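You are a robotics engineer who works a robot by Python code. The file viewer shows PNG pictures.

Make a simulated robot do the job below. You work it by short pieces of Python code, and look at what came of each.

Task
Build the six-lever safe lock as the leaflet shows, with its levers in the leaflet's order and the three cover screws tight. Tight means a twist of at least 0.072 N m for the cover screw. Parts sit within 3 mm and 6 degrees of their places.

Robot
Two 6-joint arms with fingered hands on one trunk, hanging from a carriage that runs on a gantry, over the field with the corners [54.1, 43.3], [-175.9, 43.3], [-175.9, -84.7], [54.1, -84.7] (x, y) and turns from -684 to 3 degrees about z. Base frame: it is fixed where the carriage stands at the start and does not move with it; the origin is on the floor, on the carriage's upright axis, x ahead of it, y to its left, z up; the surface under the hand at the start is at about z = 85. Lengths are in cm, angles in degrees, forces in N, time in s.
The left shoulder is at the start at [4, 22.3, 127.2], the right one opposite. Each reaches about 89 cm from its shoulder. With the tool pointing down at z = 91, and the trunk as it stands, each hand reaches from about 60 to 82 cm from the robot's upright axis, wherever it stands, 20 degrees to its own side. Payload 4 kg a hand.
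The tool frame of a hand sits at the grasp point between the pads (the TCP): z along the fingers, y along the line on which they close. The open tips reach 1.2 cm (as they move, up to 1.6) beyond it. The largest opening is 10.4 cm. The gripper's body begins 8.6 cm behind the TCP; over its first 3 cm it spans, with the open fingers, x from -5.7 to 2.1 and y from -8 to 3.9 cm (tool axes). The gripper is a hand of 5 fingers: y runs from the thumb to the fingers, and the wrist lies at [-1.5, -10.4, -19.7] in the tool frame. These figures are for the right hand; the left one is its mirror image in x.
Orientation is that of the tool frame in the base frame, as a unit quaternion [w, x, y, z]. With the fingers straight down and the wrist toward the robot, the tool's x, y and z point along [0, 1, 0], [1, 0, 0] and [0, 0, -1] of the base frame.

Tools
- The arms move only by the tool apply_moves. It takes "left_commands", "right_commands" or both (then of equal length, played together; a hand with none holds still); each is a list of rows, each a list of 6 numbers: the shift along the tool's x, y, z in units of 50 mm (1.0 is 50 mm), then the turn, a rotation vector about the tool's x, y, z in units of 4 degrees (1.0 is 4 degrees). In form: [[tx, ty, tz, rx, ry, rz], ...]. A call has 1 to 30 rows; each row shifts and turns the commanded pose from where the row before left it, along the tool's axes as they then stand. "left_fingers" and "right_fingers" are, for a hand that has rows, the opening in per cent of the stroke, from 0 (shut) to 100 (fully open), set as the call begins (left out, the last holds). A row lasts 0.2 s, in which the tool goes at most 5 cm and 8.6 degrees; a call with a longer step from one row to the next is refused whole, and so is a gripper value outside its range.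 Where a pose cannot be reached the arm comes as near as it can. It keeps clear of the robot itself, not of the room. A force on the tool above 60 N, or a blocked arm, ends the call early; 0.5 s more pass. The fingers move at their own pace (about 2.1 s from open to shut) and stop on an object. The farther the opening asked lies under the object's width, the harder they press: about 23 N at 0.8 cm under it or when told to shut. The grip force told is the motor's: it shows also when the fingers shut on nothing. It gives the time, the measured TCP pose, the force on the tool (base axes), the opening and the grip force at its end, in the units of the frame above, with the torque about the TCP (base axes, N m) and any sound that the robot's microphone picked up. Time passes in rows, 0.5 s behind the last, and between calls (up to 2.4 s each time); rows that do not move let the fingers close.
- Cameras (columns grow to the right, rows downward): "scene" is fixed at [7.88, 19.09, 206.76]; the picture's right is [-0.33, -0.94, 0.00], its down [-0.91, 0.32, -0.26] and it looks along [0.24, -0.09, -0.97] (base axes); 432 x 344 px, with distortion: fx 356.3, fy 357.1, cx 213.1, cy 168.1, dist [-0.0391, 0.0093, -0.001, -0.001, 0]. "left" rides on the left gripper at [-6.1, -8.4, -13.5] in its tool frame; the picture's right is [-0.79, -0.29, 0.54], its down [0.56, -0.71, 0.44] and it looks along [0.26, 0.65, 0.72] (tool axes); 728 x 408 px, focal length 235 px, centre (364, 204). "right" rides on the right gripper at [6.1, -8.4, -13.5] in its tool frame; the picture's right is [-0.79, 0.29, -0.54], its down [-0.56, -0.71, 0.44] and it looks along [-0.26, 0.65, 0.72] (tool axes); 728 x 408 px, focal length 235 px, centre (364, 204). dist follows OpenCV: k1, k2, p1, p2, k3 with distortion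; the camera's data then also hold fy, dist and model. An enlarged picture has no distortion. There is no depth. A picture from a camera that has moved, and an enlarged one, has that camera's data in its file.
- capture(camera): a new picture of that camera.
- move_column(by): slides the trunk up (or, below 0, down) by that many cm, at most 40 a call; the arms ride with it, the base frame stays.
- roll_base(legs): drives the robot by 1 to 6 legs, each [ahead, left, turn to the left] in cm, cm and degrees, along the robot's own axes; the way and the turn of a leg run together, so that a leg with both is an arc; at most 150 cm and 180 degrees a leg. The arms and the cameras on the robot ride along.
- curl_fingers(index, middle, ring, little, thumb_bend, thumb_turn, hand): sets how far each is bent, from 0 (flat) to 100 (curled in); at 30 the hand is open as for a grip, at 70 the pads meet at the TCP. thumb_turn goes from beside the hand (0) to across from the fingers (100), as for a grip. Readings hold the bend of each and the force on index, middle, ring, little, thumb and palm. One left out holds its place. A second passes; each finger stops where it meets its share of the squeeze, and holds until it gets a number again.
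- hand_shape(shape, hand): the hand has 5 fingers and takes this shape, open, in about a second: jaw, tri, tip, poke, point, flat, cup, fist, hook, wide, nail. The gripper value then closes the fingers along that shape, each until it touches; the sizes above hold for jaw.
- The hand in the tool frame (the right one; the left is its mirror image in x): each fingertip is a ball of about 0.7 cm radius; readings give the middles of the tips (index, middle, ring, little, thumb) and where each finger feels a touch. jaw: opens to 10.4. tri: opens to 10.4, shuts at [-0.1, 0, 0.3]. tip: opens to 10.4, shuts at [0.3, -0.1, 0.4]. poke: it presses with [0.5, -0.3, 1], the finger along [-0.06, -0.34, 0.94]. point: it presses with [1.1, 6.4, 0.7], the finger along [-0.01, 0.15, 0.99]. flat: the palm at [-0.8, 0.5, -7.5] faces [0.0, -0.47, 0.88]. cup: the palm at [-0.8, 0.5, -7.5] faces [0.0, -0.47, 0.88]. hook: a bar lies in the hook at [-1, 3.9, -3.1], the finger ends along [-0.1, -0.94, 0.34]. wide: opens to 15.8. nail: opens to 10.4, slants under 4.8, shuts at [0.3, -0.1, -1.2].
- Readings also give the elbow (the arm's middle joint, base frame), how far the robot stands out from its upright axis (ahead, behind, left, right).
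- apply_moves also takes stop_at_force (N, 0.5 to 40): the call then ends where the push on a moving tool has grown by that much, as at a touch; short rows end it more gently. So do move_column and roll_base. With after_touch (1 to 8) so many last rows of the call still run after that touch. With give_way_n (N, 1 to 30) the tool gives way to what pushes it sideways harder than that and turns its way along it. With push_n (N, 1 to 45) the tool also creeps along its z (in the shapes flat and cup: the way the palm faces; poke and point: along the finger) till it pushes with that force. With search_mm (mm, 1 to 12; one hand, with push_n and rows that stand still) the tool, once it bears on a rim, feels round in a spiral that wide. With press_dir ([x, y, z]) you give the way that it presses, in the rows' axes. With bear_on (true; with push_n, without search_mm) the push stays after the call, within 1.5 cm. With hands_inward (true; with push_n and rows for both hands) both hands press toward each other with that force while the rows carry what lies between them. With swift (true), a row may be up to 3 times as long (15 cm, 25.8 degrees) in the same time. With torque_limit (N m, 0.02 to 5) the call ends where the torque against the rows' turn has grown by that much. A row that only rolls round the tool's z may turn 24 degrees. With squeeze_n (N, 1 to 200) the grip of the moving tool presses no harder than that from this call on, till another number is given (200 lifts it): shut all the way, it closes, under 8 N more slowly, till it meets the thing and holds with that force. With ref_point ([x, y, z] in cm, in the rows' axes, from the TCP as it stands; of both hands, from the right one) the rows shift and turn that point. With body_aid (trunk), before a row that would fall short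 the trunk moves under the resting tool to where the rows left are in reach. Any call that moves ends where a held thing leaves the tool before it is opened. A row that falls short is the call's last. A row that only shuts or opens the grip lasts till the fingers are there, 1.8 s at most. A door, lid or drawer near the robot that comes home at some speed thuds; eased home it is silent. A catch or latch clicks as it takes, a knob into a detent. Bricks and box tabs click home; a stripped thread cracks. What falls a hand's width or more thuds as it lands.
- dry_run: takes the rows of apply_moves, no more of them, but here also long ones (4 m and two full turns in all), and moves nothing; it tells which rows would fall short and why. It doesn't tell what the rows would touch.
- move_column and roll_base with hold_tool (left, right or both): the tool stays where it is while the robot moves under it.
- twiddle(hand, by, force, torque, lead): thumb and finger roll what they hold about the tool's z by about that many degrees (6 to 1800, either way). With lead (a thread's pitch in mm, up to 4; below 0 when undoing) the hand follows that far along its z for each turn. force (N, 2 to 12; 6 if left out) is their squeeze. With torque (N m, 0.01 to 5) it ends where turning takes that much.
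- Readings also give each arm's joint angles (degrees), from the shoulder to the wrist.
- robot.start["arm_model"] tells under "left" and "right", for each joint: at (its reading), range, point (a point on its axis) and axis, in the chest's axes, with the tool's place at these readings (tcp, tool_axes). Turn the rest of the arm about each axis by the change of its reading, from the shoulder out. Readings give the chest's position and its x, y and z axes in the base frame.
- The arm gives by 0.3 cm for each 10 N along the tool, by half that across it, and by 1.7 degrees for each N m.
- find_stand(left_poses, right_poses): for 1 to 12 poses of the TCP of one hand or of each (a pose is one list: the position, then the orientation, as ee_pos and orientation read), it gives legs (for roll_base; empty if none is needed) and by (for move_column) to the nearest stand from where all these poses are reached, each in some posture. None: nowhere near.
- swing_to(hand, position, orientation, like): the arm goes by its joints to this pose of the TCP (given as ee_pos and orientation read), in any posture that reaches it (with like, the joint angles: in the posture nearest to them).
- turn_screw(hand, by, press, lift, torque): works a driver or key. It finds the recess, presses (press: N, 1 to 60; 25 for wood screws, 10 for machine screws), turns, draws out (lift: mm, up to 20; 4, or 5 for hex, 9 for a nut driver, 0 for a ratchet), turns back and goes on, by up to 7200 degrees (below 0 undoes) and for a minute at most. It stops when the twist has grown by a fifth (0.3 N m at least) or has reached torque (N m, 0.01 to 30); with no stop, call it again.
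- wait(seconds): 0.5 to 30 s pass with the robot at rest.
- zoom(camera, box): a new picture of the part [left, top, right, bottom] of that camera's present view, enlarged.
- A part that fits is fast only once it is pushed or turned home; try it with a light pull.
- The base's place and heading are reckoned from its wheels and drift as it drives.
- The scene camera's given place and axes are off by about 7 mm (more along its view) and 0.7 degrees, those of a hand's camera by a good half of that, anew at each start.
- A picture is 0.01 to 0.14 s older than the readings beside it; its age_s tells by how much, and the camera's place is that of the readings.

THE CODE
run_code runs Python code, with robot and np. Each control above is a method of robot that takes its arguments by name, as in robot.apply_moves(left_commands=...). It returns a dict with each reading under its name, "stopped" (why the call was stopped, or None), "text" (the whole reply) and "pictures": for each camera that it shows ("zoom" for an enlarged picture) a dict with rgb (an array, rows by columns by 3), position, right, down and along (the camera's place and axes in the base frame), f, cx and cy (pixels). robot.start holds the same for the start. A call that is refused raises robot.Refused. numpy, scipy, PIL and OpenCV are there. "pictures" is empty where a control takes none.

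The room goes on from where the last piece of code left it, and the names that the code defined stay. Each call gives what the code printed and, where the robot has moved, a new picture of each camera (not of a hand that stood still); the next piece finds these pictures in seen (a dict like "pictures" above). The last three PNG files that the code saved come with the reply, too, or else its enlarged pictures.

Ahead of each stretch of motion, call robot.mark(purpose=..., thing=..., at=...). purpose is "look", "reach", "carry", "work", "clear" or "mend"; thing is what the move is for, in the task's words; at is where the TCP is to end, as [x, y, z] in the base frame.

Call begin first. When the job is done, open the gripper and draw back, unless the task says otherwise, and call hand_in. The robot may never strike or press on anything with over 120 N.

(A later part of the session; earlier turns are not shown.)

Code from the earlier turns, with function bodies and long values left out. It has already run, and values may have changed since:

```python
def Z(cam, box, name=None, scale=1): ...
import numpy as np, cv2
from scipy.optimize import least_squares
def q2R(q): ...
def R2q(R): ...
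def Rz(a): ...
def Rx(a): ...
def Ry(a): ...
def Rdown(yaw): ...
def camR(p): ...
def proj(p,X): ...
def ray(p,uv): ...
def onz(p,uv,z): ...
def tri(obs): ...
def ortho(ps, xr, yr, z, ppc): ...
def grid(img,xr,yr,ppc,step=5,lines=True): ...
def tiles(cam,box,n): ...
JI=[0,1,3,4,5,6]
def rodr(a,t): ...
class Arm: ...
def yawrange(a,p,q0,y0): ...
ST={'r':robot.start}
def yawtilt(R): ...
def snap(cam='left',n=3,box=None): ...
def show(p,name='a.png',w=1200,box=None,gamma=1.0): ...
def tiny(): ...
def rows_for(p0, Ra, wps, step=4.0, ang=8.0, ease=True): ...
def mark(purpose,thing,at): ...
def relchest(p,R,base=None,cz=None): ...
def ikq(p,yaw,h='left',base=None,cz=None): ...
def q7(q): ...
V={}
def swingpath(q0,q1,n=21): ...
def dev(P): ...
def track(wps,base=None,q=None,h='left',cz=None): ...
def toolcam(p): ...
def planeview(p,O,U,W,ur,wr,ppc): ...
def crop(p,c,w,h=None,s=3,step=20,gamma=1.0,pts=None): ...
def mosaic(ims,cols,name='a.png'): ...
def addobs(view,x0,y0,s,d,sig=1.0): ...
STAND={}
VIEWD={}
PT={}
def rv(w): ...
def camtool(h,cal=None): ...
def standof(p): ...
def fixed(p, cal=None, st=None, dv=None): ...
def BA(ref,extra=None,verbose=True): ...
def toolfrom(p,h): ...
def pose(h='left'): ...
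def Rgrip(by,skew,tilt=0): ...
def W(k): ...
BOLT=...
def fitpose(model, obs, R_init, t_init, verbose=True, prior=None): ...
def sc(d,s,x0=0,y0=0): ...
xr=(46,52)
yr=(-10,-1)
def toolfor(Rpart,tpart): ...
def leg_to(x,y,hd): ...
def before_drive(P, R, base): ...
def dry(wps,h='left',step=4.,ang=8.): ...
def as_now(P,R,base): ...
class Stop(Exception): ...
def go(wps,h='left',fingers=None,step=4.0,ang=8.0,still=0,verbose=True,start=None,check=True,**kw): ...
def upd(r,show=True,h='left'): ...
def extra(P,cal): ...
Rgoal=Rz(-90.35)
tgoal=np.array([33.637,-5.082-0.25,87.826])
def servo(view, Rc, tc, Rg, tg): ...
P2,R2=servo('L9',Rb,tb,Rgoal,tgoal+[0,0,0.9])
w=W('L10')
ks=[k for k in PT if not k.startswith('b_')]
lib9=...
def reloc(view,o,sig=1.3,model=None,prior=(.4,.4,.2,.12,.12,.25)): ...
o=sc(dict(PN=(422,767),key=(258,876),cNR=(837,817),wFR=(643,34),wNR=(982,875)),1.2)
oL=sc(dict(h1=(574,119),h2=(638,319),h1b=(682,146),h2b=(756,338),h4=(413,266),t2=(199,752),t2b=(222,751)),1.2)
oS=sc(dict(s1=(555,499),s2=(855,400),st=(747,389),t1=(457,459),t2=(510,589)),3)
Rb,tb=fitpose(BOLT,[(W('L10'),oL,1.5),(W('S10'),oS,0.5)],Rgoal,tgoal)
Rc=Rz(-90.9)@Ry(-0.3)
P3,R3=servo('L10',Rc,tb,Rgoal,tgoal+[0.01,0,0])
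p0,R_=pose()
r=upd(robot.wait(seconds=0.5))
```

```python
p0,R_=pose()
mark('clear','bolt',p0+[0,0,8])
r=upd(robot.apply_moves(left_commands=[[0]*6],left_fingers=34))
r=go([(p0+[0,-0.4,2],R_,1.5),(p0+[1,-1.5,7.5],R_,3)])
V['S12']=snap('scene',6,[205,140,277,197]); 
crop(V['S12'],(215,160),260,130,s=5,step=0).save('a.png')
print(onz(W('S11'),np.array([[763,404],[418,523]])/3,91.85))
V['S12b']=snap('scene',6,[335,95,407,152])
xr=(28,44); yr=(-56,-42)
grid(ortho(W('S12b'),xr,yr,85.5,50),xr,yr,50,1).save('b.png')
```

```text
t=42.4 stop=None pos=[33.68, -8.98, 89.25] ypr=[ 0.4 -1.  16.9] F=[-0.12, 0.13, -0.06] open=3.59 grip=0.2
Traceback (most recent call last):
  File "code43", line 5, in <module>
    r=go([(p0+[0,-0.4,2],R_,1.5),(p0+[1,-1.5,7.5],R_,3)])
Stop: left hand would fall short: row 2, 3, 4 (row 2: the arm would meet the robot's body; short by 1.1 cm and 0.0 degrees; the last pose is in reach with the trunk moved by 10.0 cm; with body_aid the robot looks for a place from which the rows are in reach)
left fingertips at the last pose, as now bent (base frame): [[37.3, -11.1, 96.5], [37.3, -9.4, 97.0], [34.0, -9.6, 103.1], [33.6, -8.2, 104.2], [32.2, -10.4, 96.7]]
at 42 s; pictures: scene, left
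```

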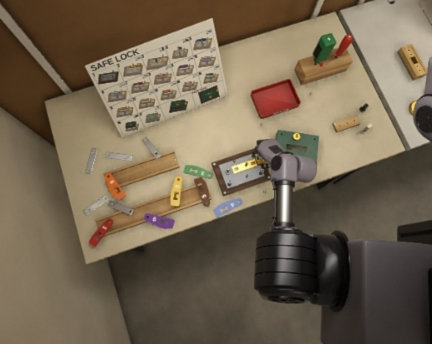

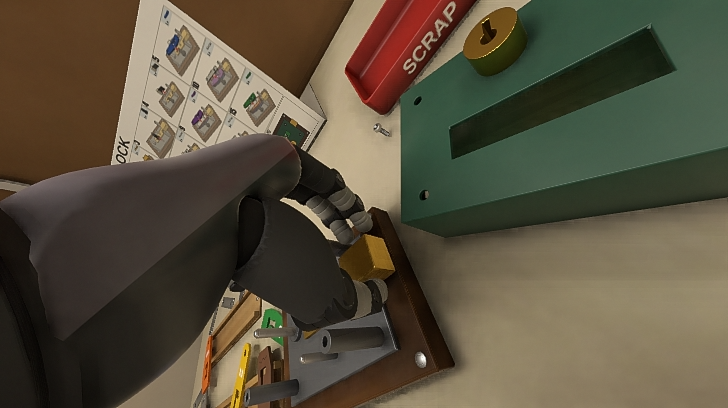

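```python
p0,R_=pose()
for d,R in (([0,0,2],R_),([1.5,1.0,7],Rgrip(0,0,4)),([2,2,7.5],Rgrip(0,0,0)),([0,0,7],Rgrip(0,0,0))):
    print(d,dry([(p0+[0,0,2.0],R_,1.5),(p0+d,R)])['text'][:150])
p=Z('left',[135,55,195,115],'a.png',1.5)
p=Z('left',[150,10,215,85],'b.png',1.5)
print(onz(W('S11'),np.array([[763,404],[418,523]])/3,91.85))
V['S12b']=snap('scene',6,[335,95,407,152])
xr=(28,44); yr=(-56,-42)
grid(ortho(W('S12b'),xr,yr,85.5,50),xr,yr,50,1).save('c.png')
```

```text
[0, 0, 2] left hand would fall short: row 2 (row 2: the arm would meet the robot's body; short by 0.5 cm and 0.0 degrees; the last pose is in reach with the tru
[1.5, 1.0, 7] left hand would fall short: row 2 (row 2: the arm would meet the robot's body; short by 0.5 cm and 0.0 degrees; another posture of the arm reaches the
[2, 2, 7.5] left hand would fall short: row 2, 5 (row 2: the arm would meet the robot's body; short by 0.5 cm and 0.0 degrees; no clear posture reaches the last p
[0, 0, 7] left hand would fall short: row 2 (row 2: the arm would meet the robot's body; short by 0.5 cm and 0.0 degrees; another posture of the arm reaches the
[[33.681 -2.856 91.85 ]
 [33.699  4.037 91.85 ]]
at 42 s; pictures: scene, a.png, b.png, c.png
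```

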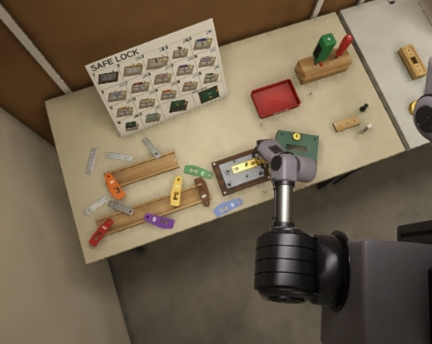

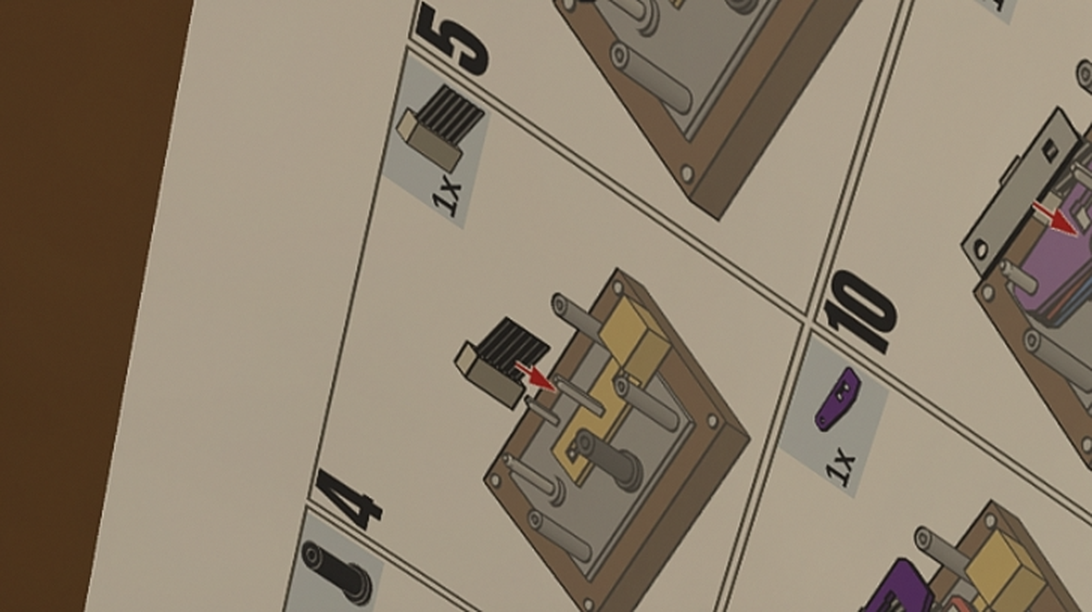

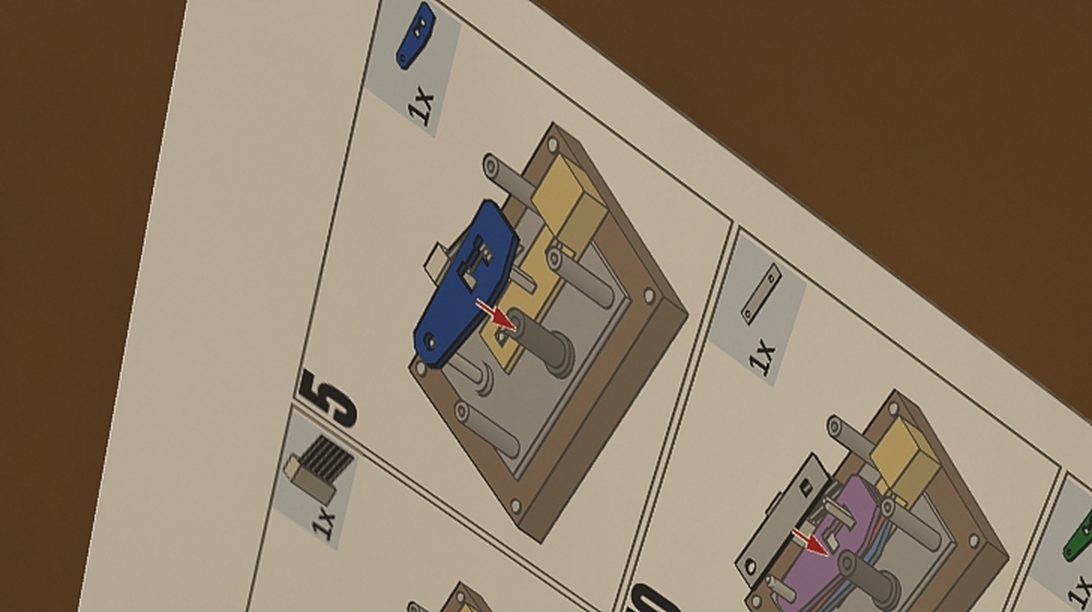

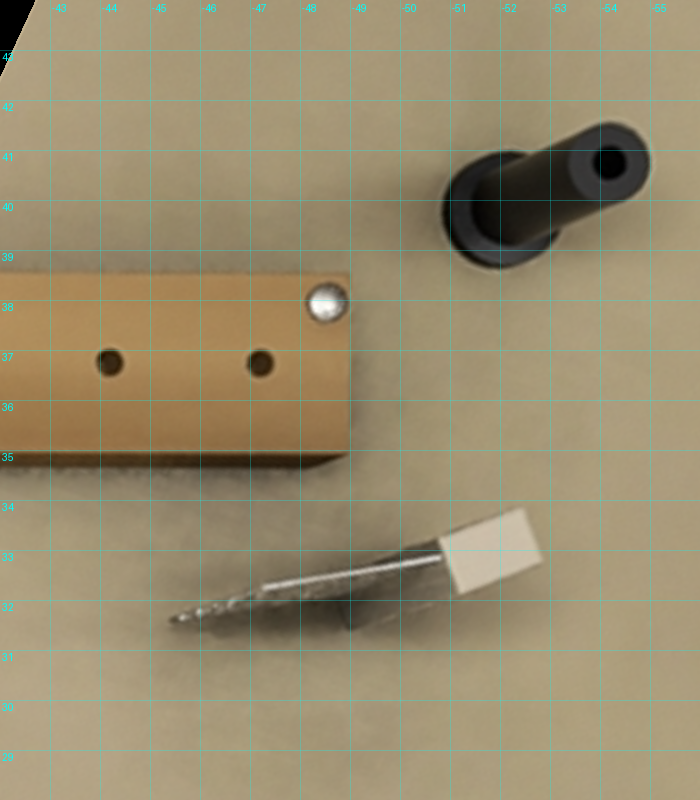

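```python
print(ST['r']['left_joint angles'])
opts=[[(p0+[0,0,1.5],Rgrip(0.4,0,14),1),(p0+[0,0,3.5],Rgrip(0,0,10)),(p0+[0,0.5,6.5],Rgrip(-2,0,0))],
      [(p0+[0,0,1.5],Rgrip(0.4,0,14),1),(p0+[0,0,3.5],Rgrip(0,0,10)),(p0+[0,3,7],Rgrip(0,0,0))]]
for o in opts:
    print(dry(o)['text'][:200]); q=track([w[:2] for w in o])
c=np.array(ST['r']['chest position']); hd=ST['r']['robot x, y, heading'][2]
for rel,yw in [([38,30,-50],10),([36,30,-52],20),([40,32,-50],0),([36,32,-48],0),([38,30,-52],30)]:
    tg=c+Rz(hd)@rel
    q1,e,m=ikq(tg,yw+hd); P=np.array([f[0] for f in swingpath(q,q1)])@Rz(hd).T+c
    print(tg,yw,np.round(q1),round(m),'dev',dev(P).round(1),P.min(0),P.max(0))
```

```text
[-11.4, -11.0, 0.0, 102.0, 138.0, 62.0, -154.4]
left hand would fall short: row 5 (row 5: joint 4 at its end (1 is at the shoulder); short by 0.5 cm and 2.0 degrees; the last pose is in reach with the trunk moved by 10.0 cm; with body_aid the robot
[33.7 -9.1 90.7] [ -11.   -9.  105.  143.   65. -156.] margin 14 err 0.00
[33.7 -9.1 92.7] [ -12.   -7.  109.  150.   66. -157.] margin 14 err 0.00
[33.7 -8.6 95.7] [ -15.    2.  116.  164.   67. -154.] margin 0 err 1.45
left hand would fall short: row 5 (row 5: joint 4 at its end (1 is at the shoulder); short by 1.2 cm and 3.0 degrees; no clear posture reaches the last pose from here; it does with the tool turned by 
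[33.7 -9.1 90.7] [ -11.   -9.  105.  143.   65. -156.] margin 14 err 0.00
[33.7 -9.1 92.7] [ -12.   -7.  109.  150.   66. -157.] margin 14 err 0.00
[33.7 -6.1 96.2] [ -16.    7.  118.  164.   69. -150.] margin 0 err 2.68
[36.896  0.823 98.19 ] 10 [-17.   3. 117.  -5. -64.  12.] 26 dev 20.6 [ 35.042 -12.965  96.188] [ 48.278   0.483 112.927]
[35.088  1.678 96.19 ] 20 [-20.  -2. 115. -15. -60.  22.] 21 dev 19.3 [ 35.042 -11.981  96.188] [ 47.635   1.338 111.058]
[39.559  1.776 98.19 ] 0 [-14.  12. 115.   8. -64.   5.] 29 dev 20.2 [ 35.042 -12.217  96.188] [ 49.126   1.436 112.959]
[ 35.942   3.486 100.19 ] 0 [-21.  14. 124.   8. -65.   9.] 20 dev 20.6 [ 35.042 -11.459  96.188] [ 47.757   3.146 114.038]
[36.896  0.823 96.19 ] 30 [-15.  -5. 110. -24. -63.  32.] 18 dev 19.9 [ 35.042 -13.113  96.188] [ 48.399   0.483 110.965]
at 42 s; pictures: scene
```

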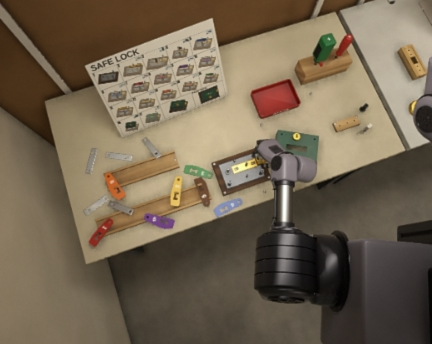

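```python
r=go([(p0+[0,0,1.5],Rgrip(0.4,0,14),1),(p0+[0,0,3.5],Rgrip(0,0,10)),(p0+[0,0,6.5],Rgrip(0,0,5))])
q=np.array(ST['r']['left_joint angles'])[JI]; print(q)
V['S12']=snap('scene',6,[205,140,277,197]); crop(V['S12'],(215,160),260,130,s=5,step=0).save('a.png')
best=[]
for x in (36,40,44,48):
  for y in (30,34,38):
    for z in (-52,-50,-46):
      for yw in (0,15,30):
        tg=c+Rz(hd)@[x,y,z]; q1,e,m=ikq(tg,yw+hd)
        if e>0.05 or q1[1]<0: continue
        P=np.array([f[0] for f in swingpath(q,q1)]); best.append((dev(P).round(1),x,y,z,yw,np.round(q1).tolist()))
best.sort()
for b in best[:8]: print(b)
```

```text
t=43.6 stop=None pos=[33.64, -9.17, 95.76] ypr=[ 0.2 -0.3  4.7] F=[0.2, -1.0, -0.3] open=3.59 grip=0.0
[ -14.2   -3.5  116.1  157.6   69.3 -156.4]
(np.float64(17.8), 36, 38, -52, 0, [-24.0, 27.0, 114.0, 16.0, -52.0, 13.0])
(np.float64(18.0), 36, 38, -50, 0, [-25.0, 29.0, 118.0, 17.0, -54.0, 16.0])
(np.float64(18.1), 36, 38, -46, 0, [-26.0, 35.0, 124.0, 18.0, -58.0, 22.0])
(np.float64(18.3), 36, 38, -52, 15, [-22.0, 20.0, 114.0, 2.0, -56.0, 28.0])
(np.float64(18.5), 40, 38, -52, 0, [-16.0, 24.0, 109.0, 17.0, -55.0, 9.0])
(np.float64(18.5), 48, 30, -52, 15, [0.0, 0.0, 97.0, -10.0, -62.0, 17.0])
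(np.float64(18.5), 48, 30, -50, 15, [1.0, 0.0, 101.0, -10.0, -66.0, 16.0])
(np.float64(18.7), 36, 38, -50, 15, [-23.0, 21.0, 117.0, 3.0, -59.0, 29.0])
at 44 s; pictures: scene, left, a.png
```

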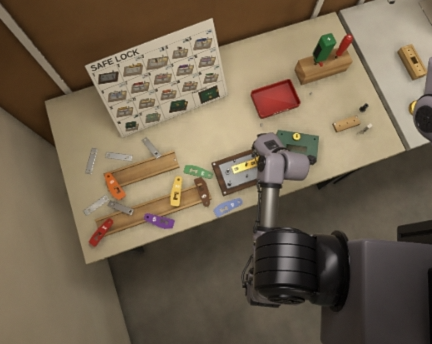

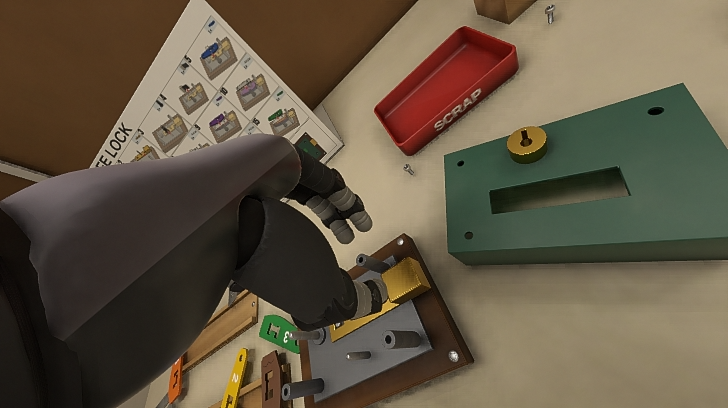

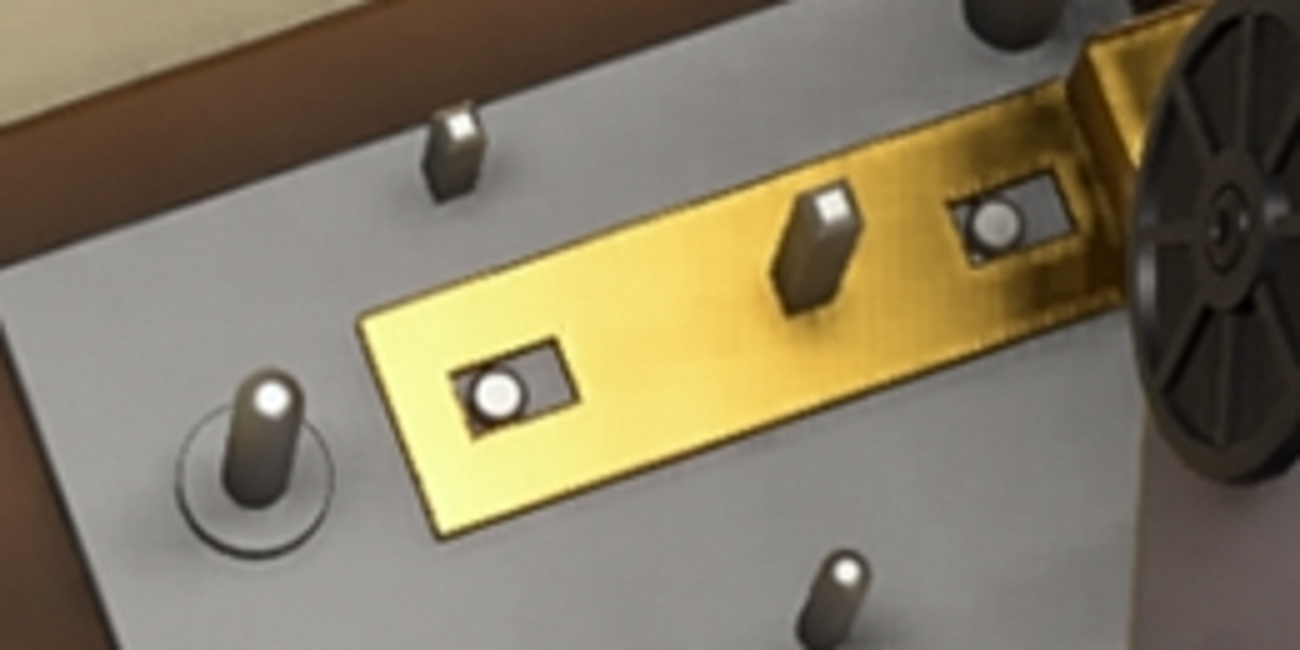

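```python
print(onz(W('S12'),np.array([[85+831/5,95+203/5],[85+271/5,95+398/5]]),91.85))
tg=c+Rz(hd)@[40,36,-50.5]; q1,e,m=ikq(tg,5+hd); print(q1,dev(np.array([f[0] for f in swingpath(q,q1)])))
mark('reach','bush',[39.8,-52,89])
r=upd(robot.swing_to(hand='left',position=tg.tolist(),orientation=R2q(Rdown(5+hd)),like=q7(q1)))
print(r['left_joint angles'])
V['L13']=snap('left',4,[364,255,728,408]); V['L13']['stand']=2
tiny()
```

```text
[[33.689 -2.67  91.85 ]
 [33.687  4.049 91.85 ]]
[-15.129  18.432 112.735   9.558 -60.377  13.822] 19.448979440354645
t=47.3 stop=None pos=[41.16, 5.42, 97.73] ypr=[-20.2   0.1   0.1] F=[1.1, -0.1, 0.9] open=3.59 grip=0.1
[-15.8, 18.9, 0.0, 113.3, 9.8, -60.2, 13.9]
at 47 s; pictures: scene, left, t.png
```

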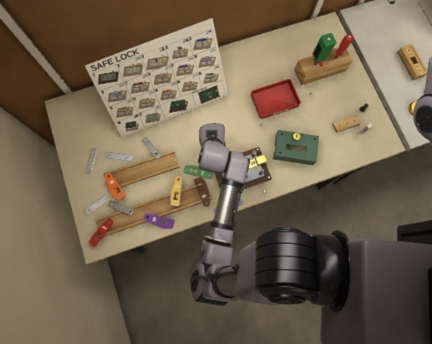

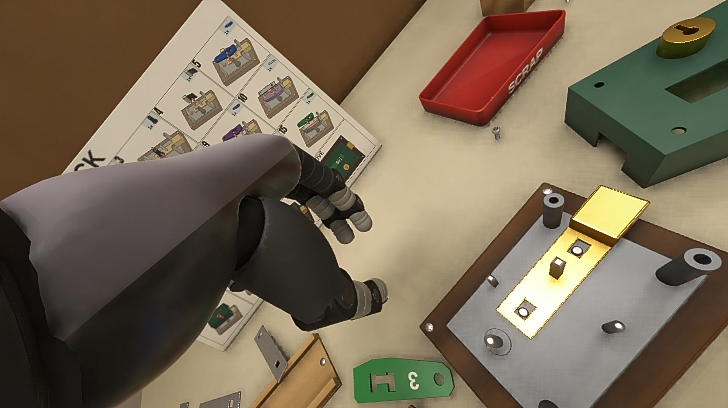

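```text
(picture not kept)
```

```python
V['L13']=snap('left',5,[410,170,728,408]); V['L13']['stand']=2
V['L13c']=snap('left',4,[546,0,728,204]); V['L13c']['stand']=2; V['L13c']['same']='L13'
w=W('L13'); print(w['rgb'].shape)
ks=[k for k in PT if not k.startswith('b_')]
crop(w,(400,900),800,560,s=1.6,step=0,pts=proj(w,[PT[k] for k in ks])).save('a.png')
crop(w,(900,330),800,560,s=1.6,step=0,pts=proj(w,[PT[k] for k in ks])).save('b.png')
crop(w,(1200,650),780,560,s=1.6,step=0,pts=proj(w,[PT[k] for k in ks])).save('c.png')
```

```text
(1190, 1590, 3)
at 47 s; pictures: a.png, b.png, c.png
```

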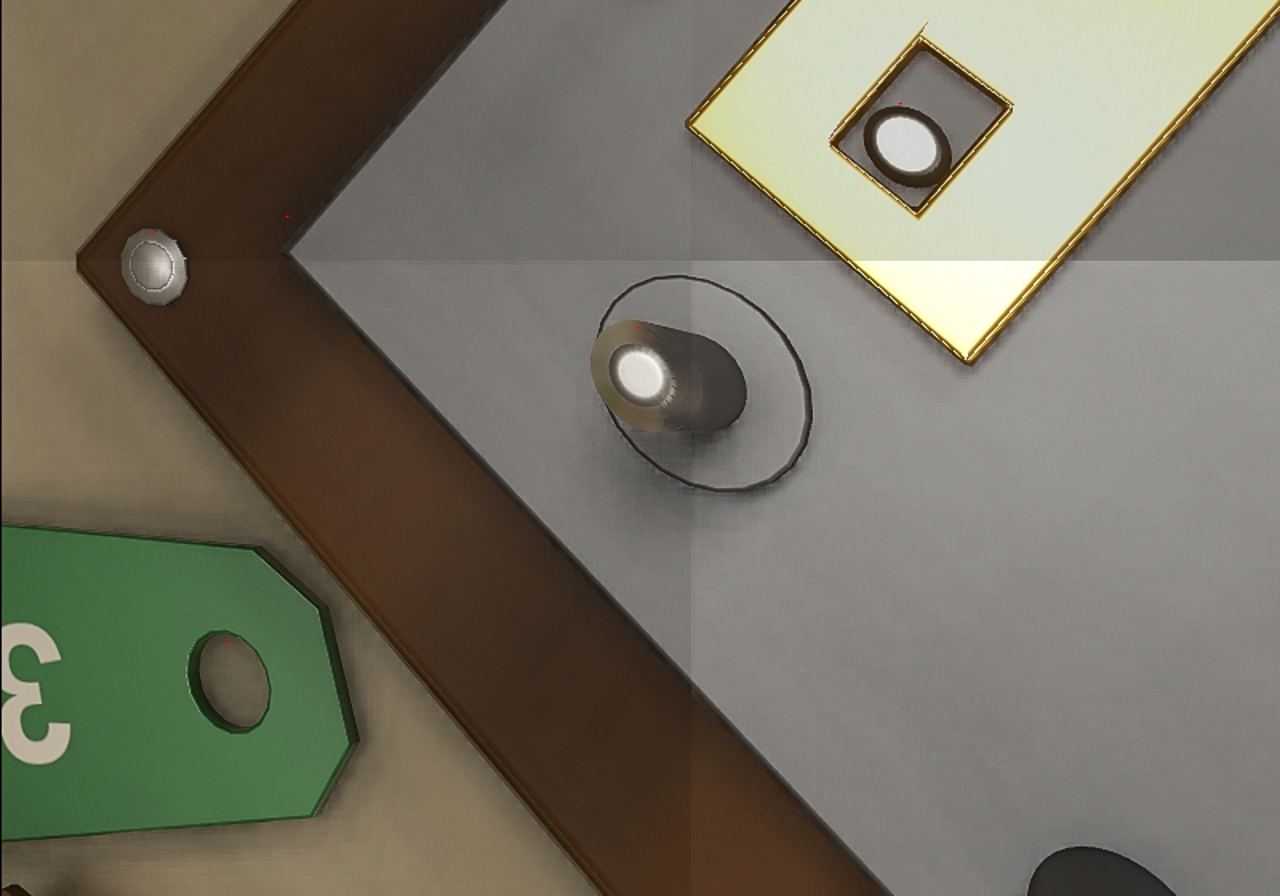

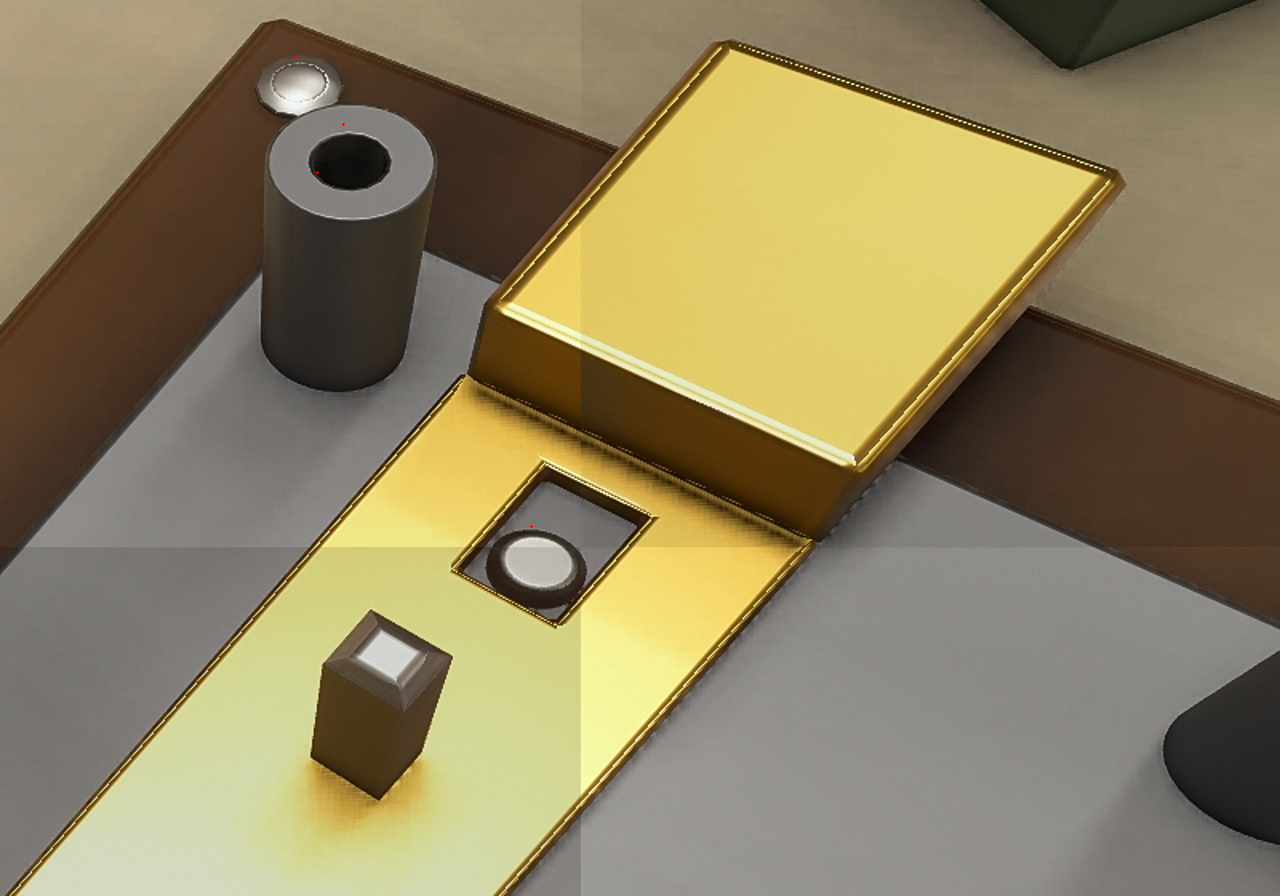

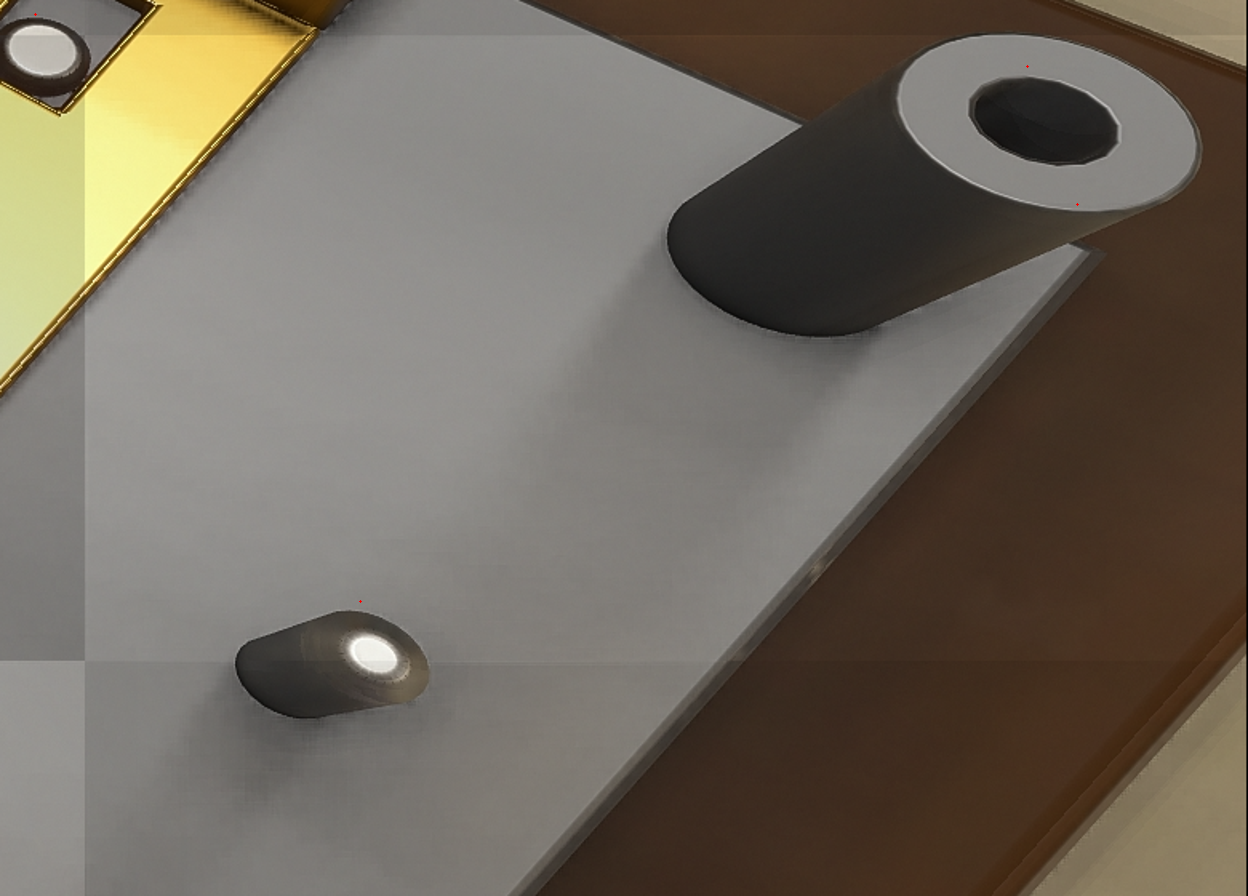

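```python
V['L13']['stand']=3; V['L13c']['stand']=3
addobs('L13',0,620,1.6,dict(piv=(640,375),g1=(906,145),wFL=(152,266),cFL=(286,253),green_h=(228,682),t1=(686,124),t2=(969,365)),1.0)
addobs('L13',500,50,1.6,dict(PF=(350,161),g2=(537,562),stump=(387,657),wFR=(299,83)),1.0)
addobs('L13',810,370,1.6,dict(PN=(1045,121),key=(373,653),cNR=(1091,251)),1.2)
V['S12']['cam']='scene'
addobs('S12',85,95,5,dict(stump=(831,203),piv=(271,398),key=(846,571),sq=(460,124),g1=(498,394),g2=(996,225),t1=(356,318),t2=(440,539)),0.4)
s=BA(1,extra)
for k in ('piv','stump','key','sq','g1','g2','PF','PN','PL','cFL','t1','t2'): print(k,PT[k])
print(np.linalg.norm((PT['piv']-PT['stump'])[:2]))
p0,R_=pose(); b=ST['r']['robot x, y, heading']
d=np.array([39.3,-51.5])-p0[:2]
r=upd(robot.roll_base(legs=[leg_to(b[0]+d[0],b[1]+d[1],b[2])])); print(r['robot x, y, heading'])
tiny()
```

```text
left [-0.198  0.305  0.018  0.022 -0.123 -0.25 ] +- [0.092 0.125 0.141 0.114 0.082 0.208]
scene [-0.232  0.374  0.702 -0.218  0.375 -0.2  ] +- [0.28  0.293 0.314 0.137 0.136 0.213]
{2: [0.08, 0.06, 0.06], 3: [0.27, -0.14, 0.0]}
L13 n 14 rms 0.45 worst g1 0.7 [ 0.01 -0.    0.01 -0.    0.03  0.01]
L2 n 27 rms 0.37 worst b_h2 1.0 [ 0.01  0.03 -0.01  0.03 -0.03 -0.04]
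L3 n 9 rms 0.50 worst b_h3 1.0 [-0.04 -0.08 -0.02 -0.04  0.    0.11]
L3b n 6 rms 1.04 worst wFL 1.6 
L4 n 4 rms 0.94 worst b_h2 1.5 [ 0.03  0.05  0.02  0.01  0.   -0.06]
L4b n 4 rms 0.92 worst sq 1.1 
L8 n 7 rms 0.58 worst cFR 0.9 [-0.06 -0.02 -0.02 -0.02  0.01 -0.02]
L9 n 9 rms 0.76 worst piv 1.3 [ 0.06  0.02  0.02  0.01 -0.01  0.03]
S0 n 26 rms 0.25 worst wFR 0.6 
S12 n 8 rms 0.20 worst g2 0.3 
piv [33.651  4.051 91.88 ]
stump [33.628 -2.634 92.017]
key [29.856 -1.511 90.775]
sq [36.347  0.655 90.142]
g1 [33.656  1.07  88.165]
g2 [33.627 -5.099 88.166]
PF [36.101 -6.326 91.982]
PN [29.32  -6.486 91.984]
PL [29.383  5.069 91.987]
cFL [37.072  6.158 87.799]
t1 [35.077  2.267 88.027]
t2 [32.306  2.283 88.   ]
6.684979158822594
t=50.7 stop=None pos=[40.16, -50.95, 97.68] ypr=[-20.    0.1   0.1] F=[-0.8, -0.2, 0.2] open=3.59 grip=0.0
[-11.31, -66.65, -24.3]
at 51 s; pictures: scene, right, left, t.png
```

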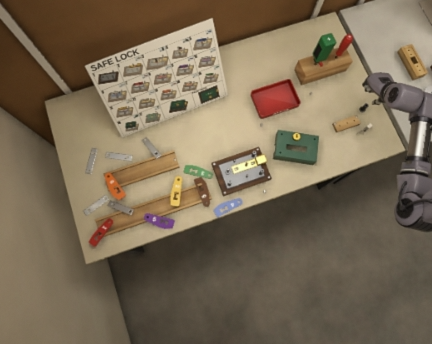

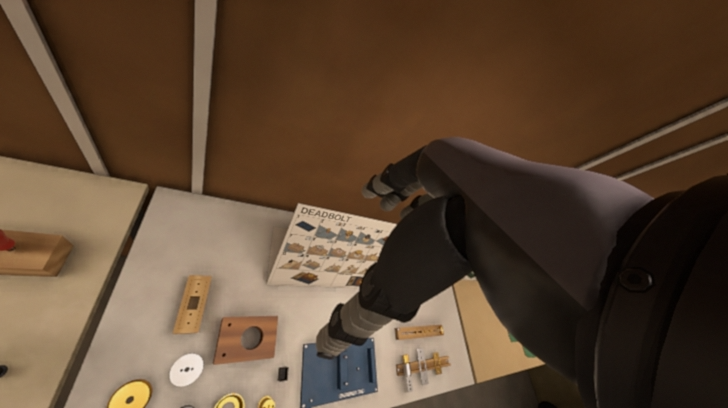

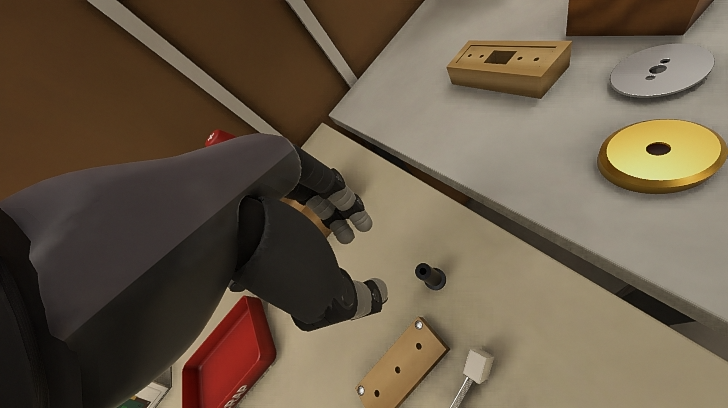

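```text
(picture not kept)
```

```python
V['L14']=snap('left',6,[350,250,520,408]); V['L14']['stand']=4
V['S14']=snap('scene',6,[75,25,385,255])
w=W('L14'); print(w['rgb'].shape)
crop(w,(510,474),1020,948,s=1.25,step=0,gamma=0.7).save('a.png')
c=proj(W('S14'),[36.5,-48,86])[0]; print(int(c[0]-140),int(c[1]-120))
crop(V['S14'],c,280,240,s=4.5,step=0,gamma=0.7).save('b.png')
```

```text
(948, 1020, 3)
1538 446
at 51 s; pictures: a.png, b.png
```

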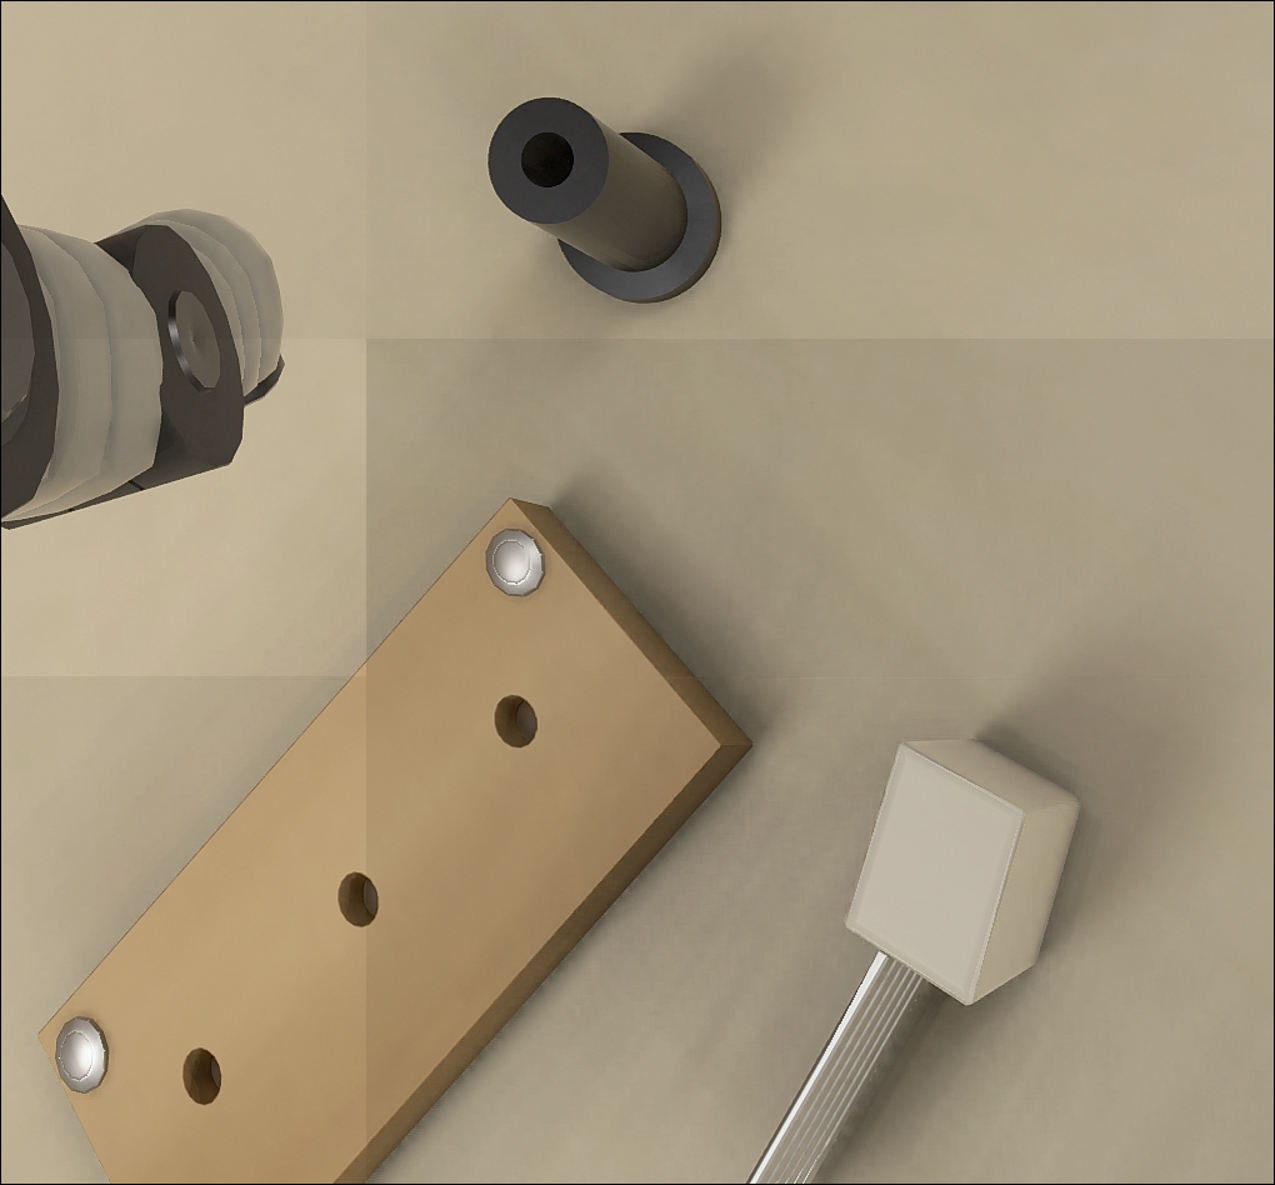

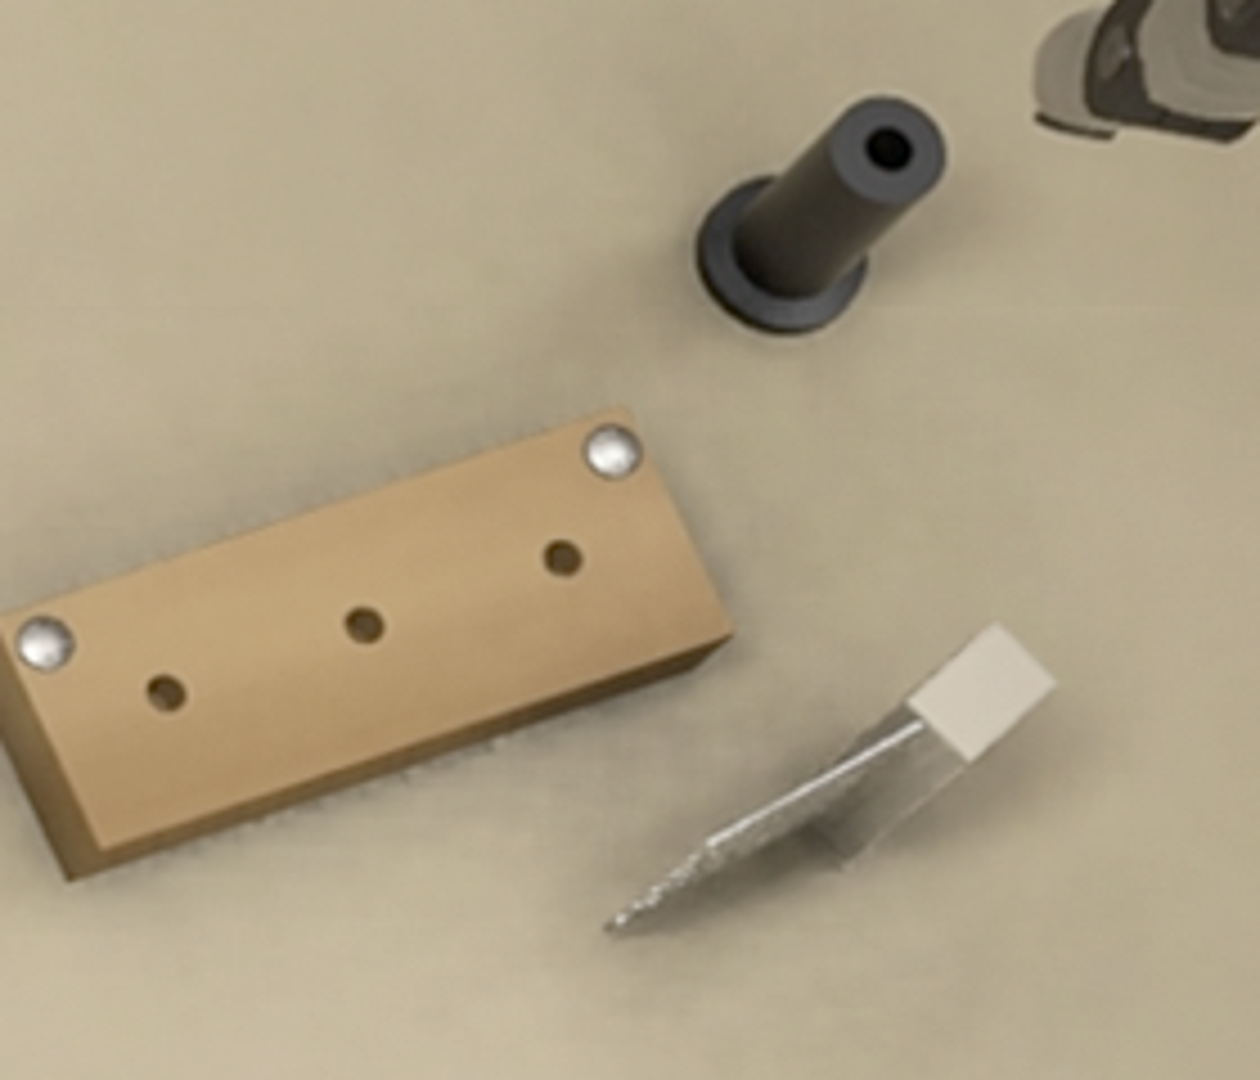

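```python
ZT=85.5
oL=sc(dict(bush=(547.5,160),H3=(516,721),H2=(358,899),H1=(202,1076),Hs2=(512,563),Hs1=(78,1054),Hc=(721,745),sA=(899,742),sB=(1025,811),sC=(970,1005),sD=(845,923)),1.25)
oLb=sc(dict(Hc=(752,744),sA=(972,738),sB=(1081,802),sC=(1031,965)),1.25)
oS=sc(dict(bush=(889,149),H3=(562,558),H2=(364,625),H1=(166,693),Hs2=(612,451),Hs1=(45,643),Hc=(733,634),sA=(997,622),sB=(1056,683),sC=(971,763),sD=(906,703)),4.5,1538,446)
ks=list(oL); ws=W('S14')
X0=np.array([onz(ws,oS[k],87)[0] for k in ks])
def res(x):
    P=dict(zip(ks,x[6:].reshape(-1,3))); w=fixed(V['L14'],dv=x[:6])
    r=[(proj(w,[P[k] for k in ks])-[oL[k] for k in ks]).ravel()/1.2,(proj(ws,[P[k] for k in ks])-[oS[k] for k in ks]).ravel()/0.4,
       (proj(w,[[P[k][0],P[k][1],ZT] for k in oLb])-list(oLb.values())).ravel()/1.5,x[:6]/[1,1,.15,.12,.12,.5]]
    return np.concatenate(r)
s=least_squares(res,np.r_[np.zeros(6),X0.ravel()]); print(s.x[:6],np.sqrt(np.mean(s.fun**2)))
VIEWD['L14']=s.x[:6]; P14=dict(zip(ks,s.x[6:].reshape(-1,3)))
for k in ks: print(k,P14[k])
PT.update({k:P14[k] for k in ('H1','H2','H3','Hs1','Hs2','Hc')})
w=W('L14'); zb=P14['bush'][2]
print('bush dia',np.linalg.norm(np.diff(onz(w,np.array([[488,160],[608,160]])/1.25,zb),axis=0)),'hole',np.linalg.norm(np.diff(onz(w,np.array([[521,160],[574,160]])/1.25,zb),axis=0)))
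for a_,b_ in (('sA','sB'),('sD','sC'),('sA','sD'),('sB','sC')):
    d=P14[b_]-P14[a_]; print(a_,b_,np.linalg.norm(d[:2]).round(3),np.degrees(np.arctan2(d[1],d[0])).round(1))
def toraw(view,X):
    # map point -> frame of the robot's readings at that view
    w=W(view); p=V[view]; return p['tp']+p['tR']@(w['tR'].T@(np.asarray(X)-w['tp']))
print(toraw('L14',P14['bush']))
tiny()
```

```text
[-0.102  0.289  0.019 -0.007  0.022  0.095] 0.45300041685843856
bush [ 39.816 -52.069  89.08 ]
H3 [ 36.438 -46.537  86.793]
H2 [ 36.449 -43.54   86.817]
H1 [ 36.449 -40.553  86.837]
Hs2 [ 37.634 -47.81   86.904]
Hs1 [ 37.663 -39.245  86.952]
Hc [ 34.658 -48.305  86.739]
sA [ 33.082 -50.3    89.275]
sB [ 31.999 -50.709  89.19 ]
sC [ 31.365 -49.07   89.265]
sD [ 32.453 -48.66   89.226]
bush dia 1.5885195480277432 hole 0.7016159819800659
sA sB 1.157 -159.3
sD sC 1.162 -159.4
sA sD 1.757 111.0
sB sC 1.758 111.1
[ 39.918 -52.356  89.06 ]
at 51 s; pictures: t.png
```

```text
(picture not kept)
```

```python
Xb=toraw('L14',P14['bush']); Rg=Rdown(-5); mid=np.array([0.1,-0.05,0.35])
Pg=Xb+[0,0,-0.8]-Rg@mid
mark('reach','bush',Pg)
r=go([(Pg+[0,0,3],Rg,2.5),(Pg,Rg,1.2)],ang=6,still=2,fingers=33)
print(r['left_fingertips'])
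V['L15']=snap('left',6,[310,210,431,278]); V['L15']['stand']=4
show(V['L15'],'a.png',1092,gamma=0.6)
```

```text
t=52.5 stop=None pos=[39.88, -52.31, 88.64] ypr=[-5.1  0.2 -0.3] F=[0.37, 0.0, -0.18] open=3.53 grip=0.0
[[-0.81, 2.38, 0.33], [1.08, 2.44, 0.42], [2.55, -0.72, -5.53], [4.23, -0.95, -6.22], [-0.07, -2.58, 0.31]]
at 53 s; pictures: scene, left, a.png
```

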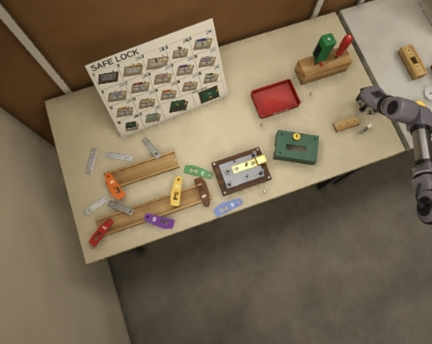

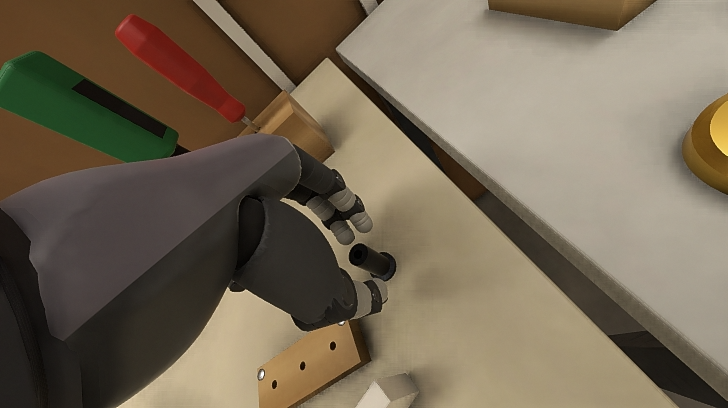

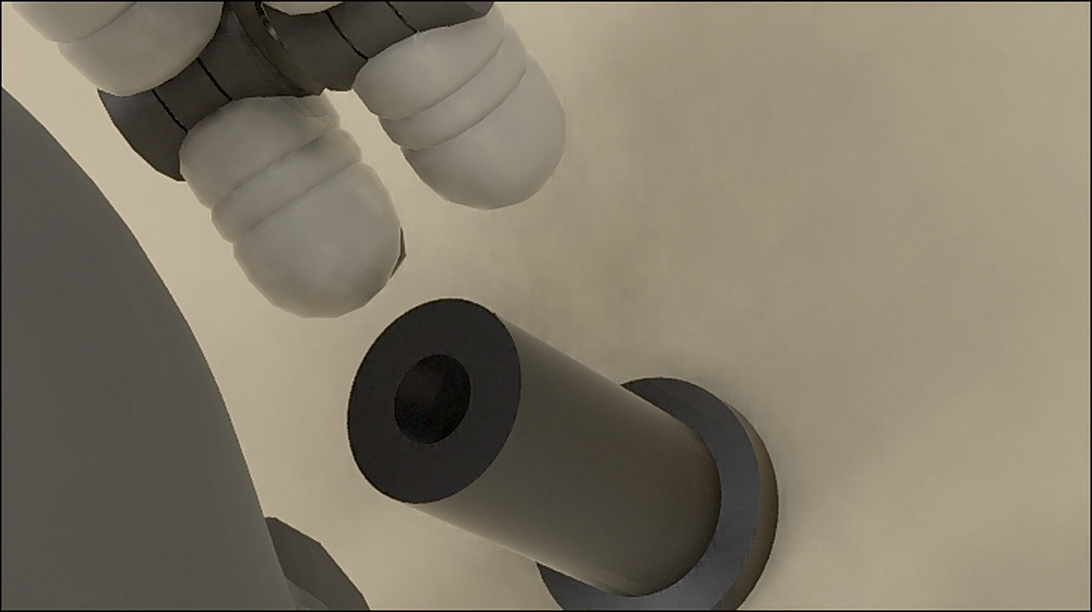

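```python
def intool(view):
    q=dict(V[view]); t,Rc=camtool(q['cam']); q.update(position=t,right=Rc[:,0],down=Rc[:,1],along=Rc[:,2]); return q
q=intool('L15'); print('tips predicted',proj(q,V['L15']['tips'][:2])*1.5)
p=V['L15']; print(p['tp'])
zt=(p['tR'].T@(Xb-p['tp']))[2]; print('z in tool',zt,'centre',onz(q,np.array([432.5,398.5])/1.5,zt))
e=onz(q,np.array([[347,420],[521,380],[452,298],[418,503]])/1.5,zt); cc=onz(q,np.array([432.5,398.5])/1.5,zt); print(np.linalg.norm(e-cc,axis=1))
tiny()
```

```text
tips predicted [[495.255 136.935]
 [328.685 248.935]]
[ 39.944 -52.358  88.528]
z in tool -0.5322141903078852 centre [[ 0.081 -0.02  -0.532]]
[0.802 0.794 0.796 0.794]
at 53 s; pictures: t.png
```

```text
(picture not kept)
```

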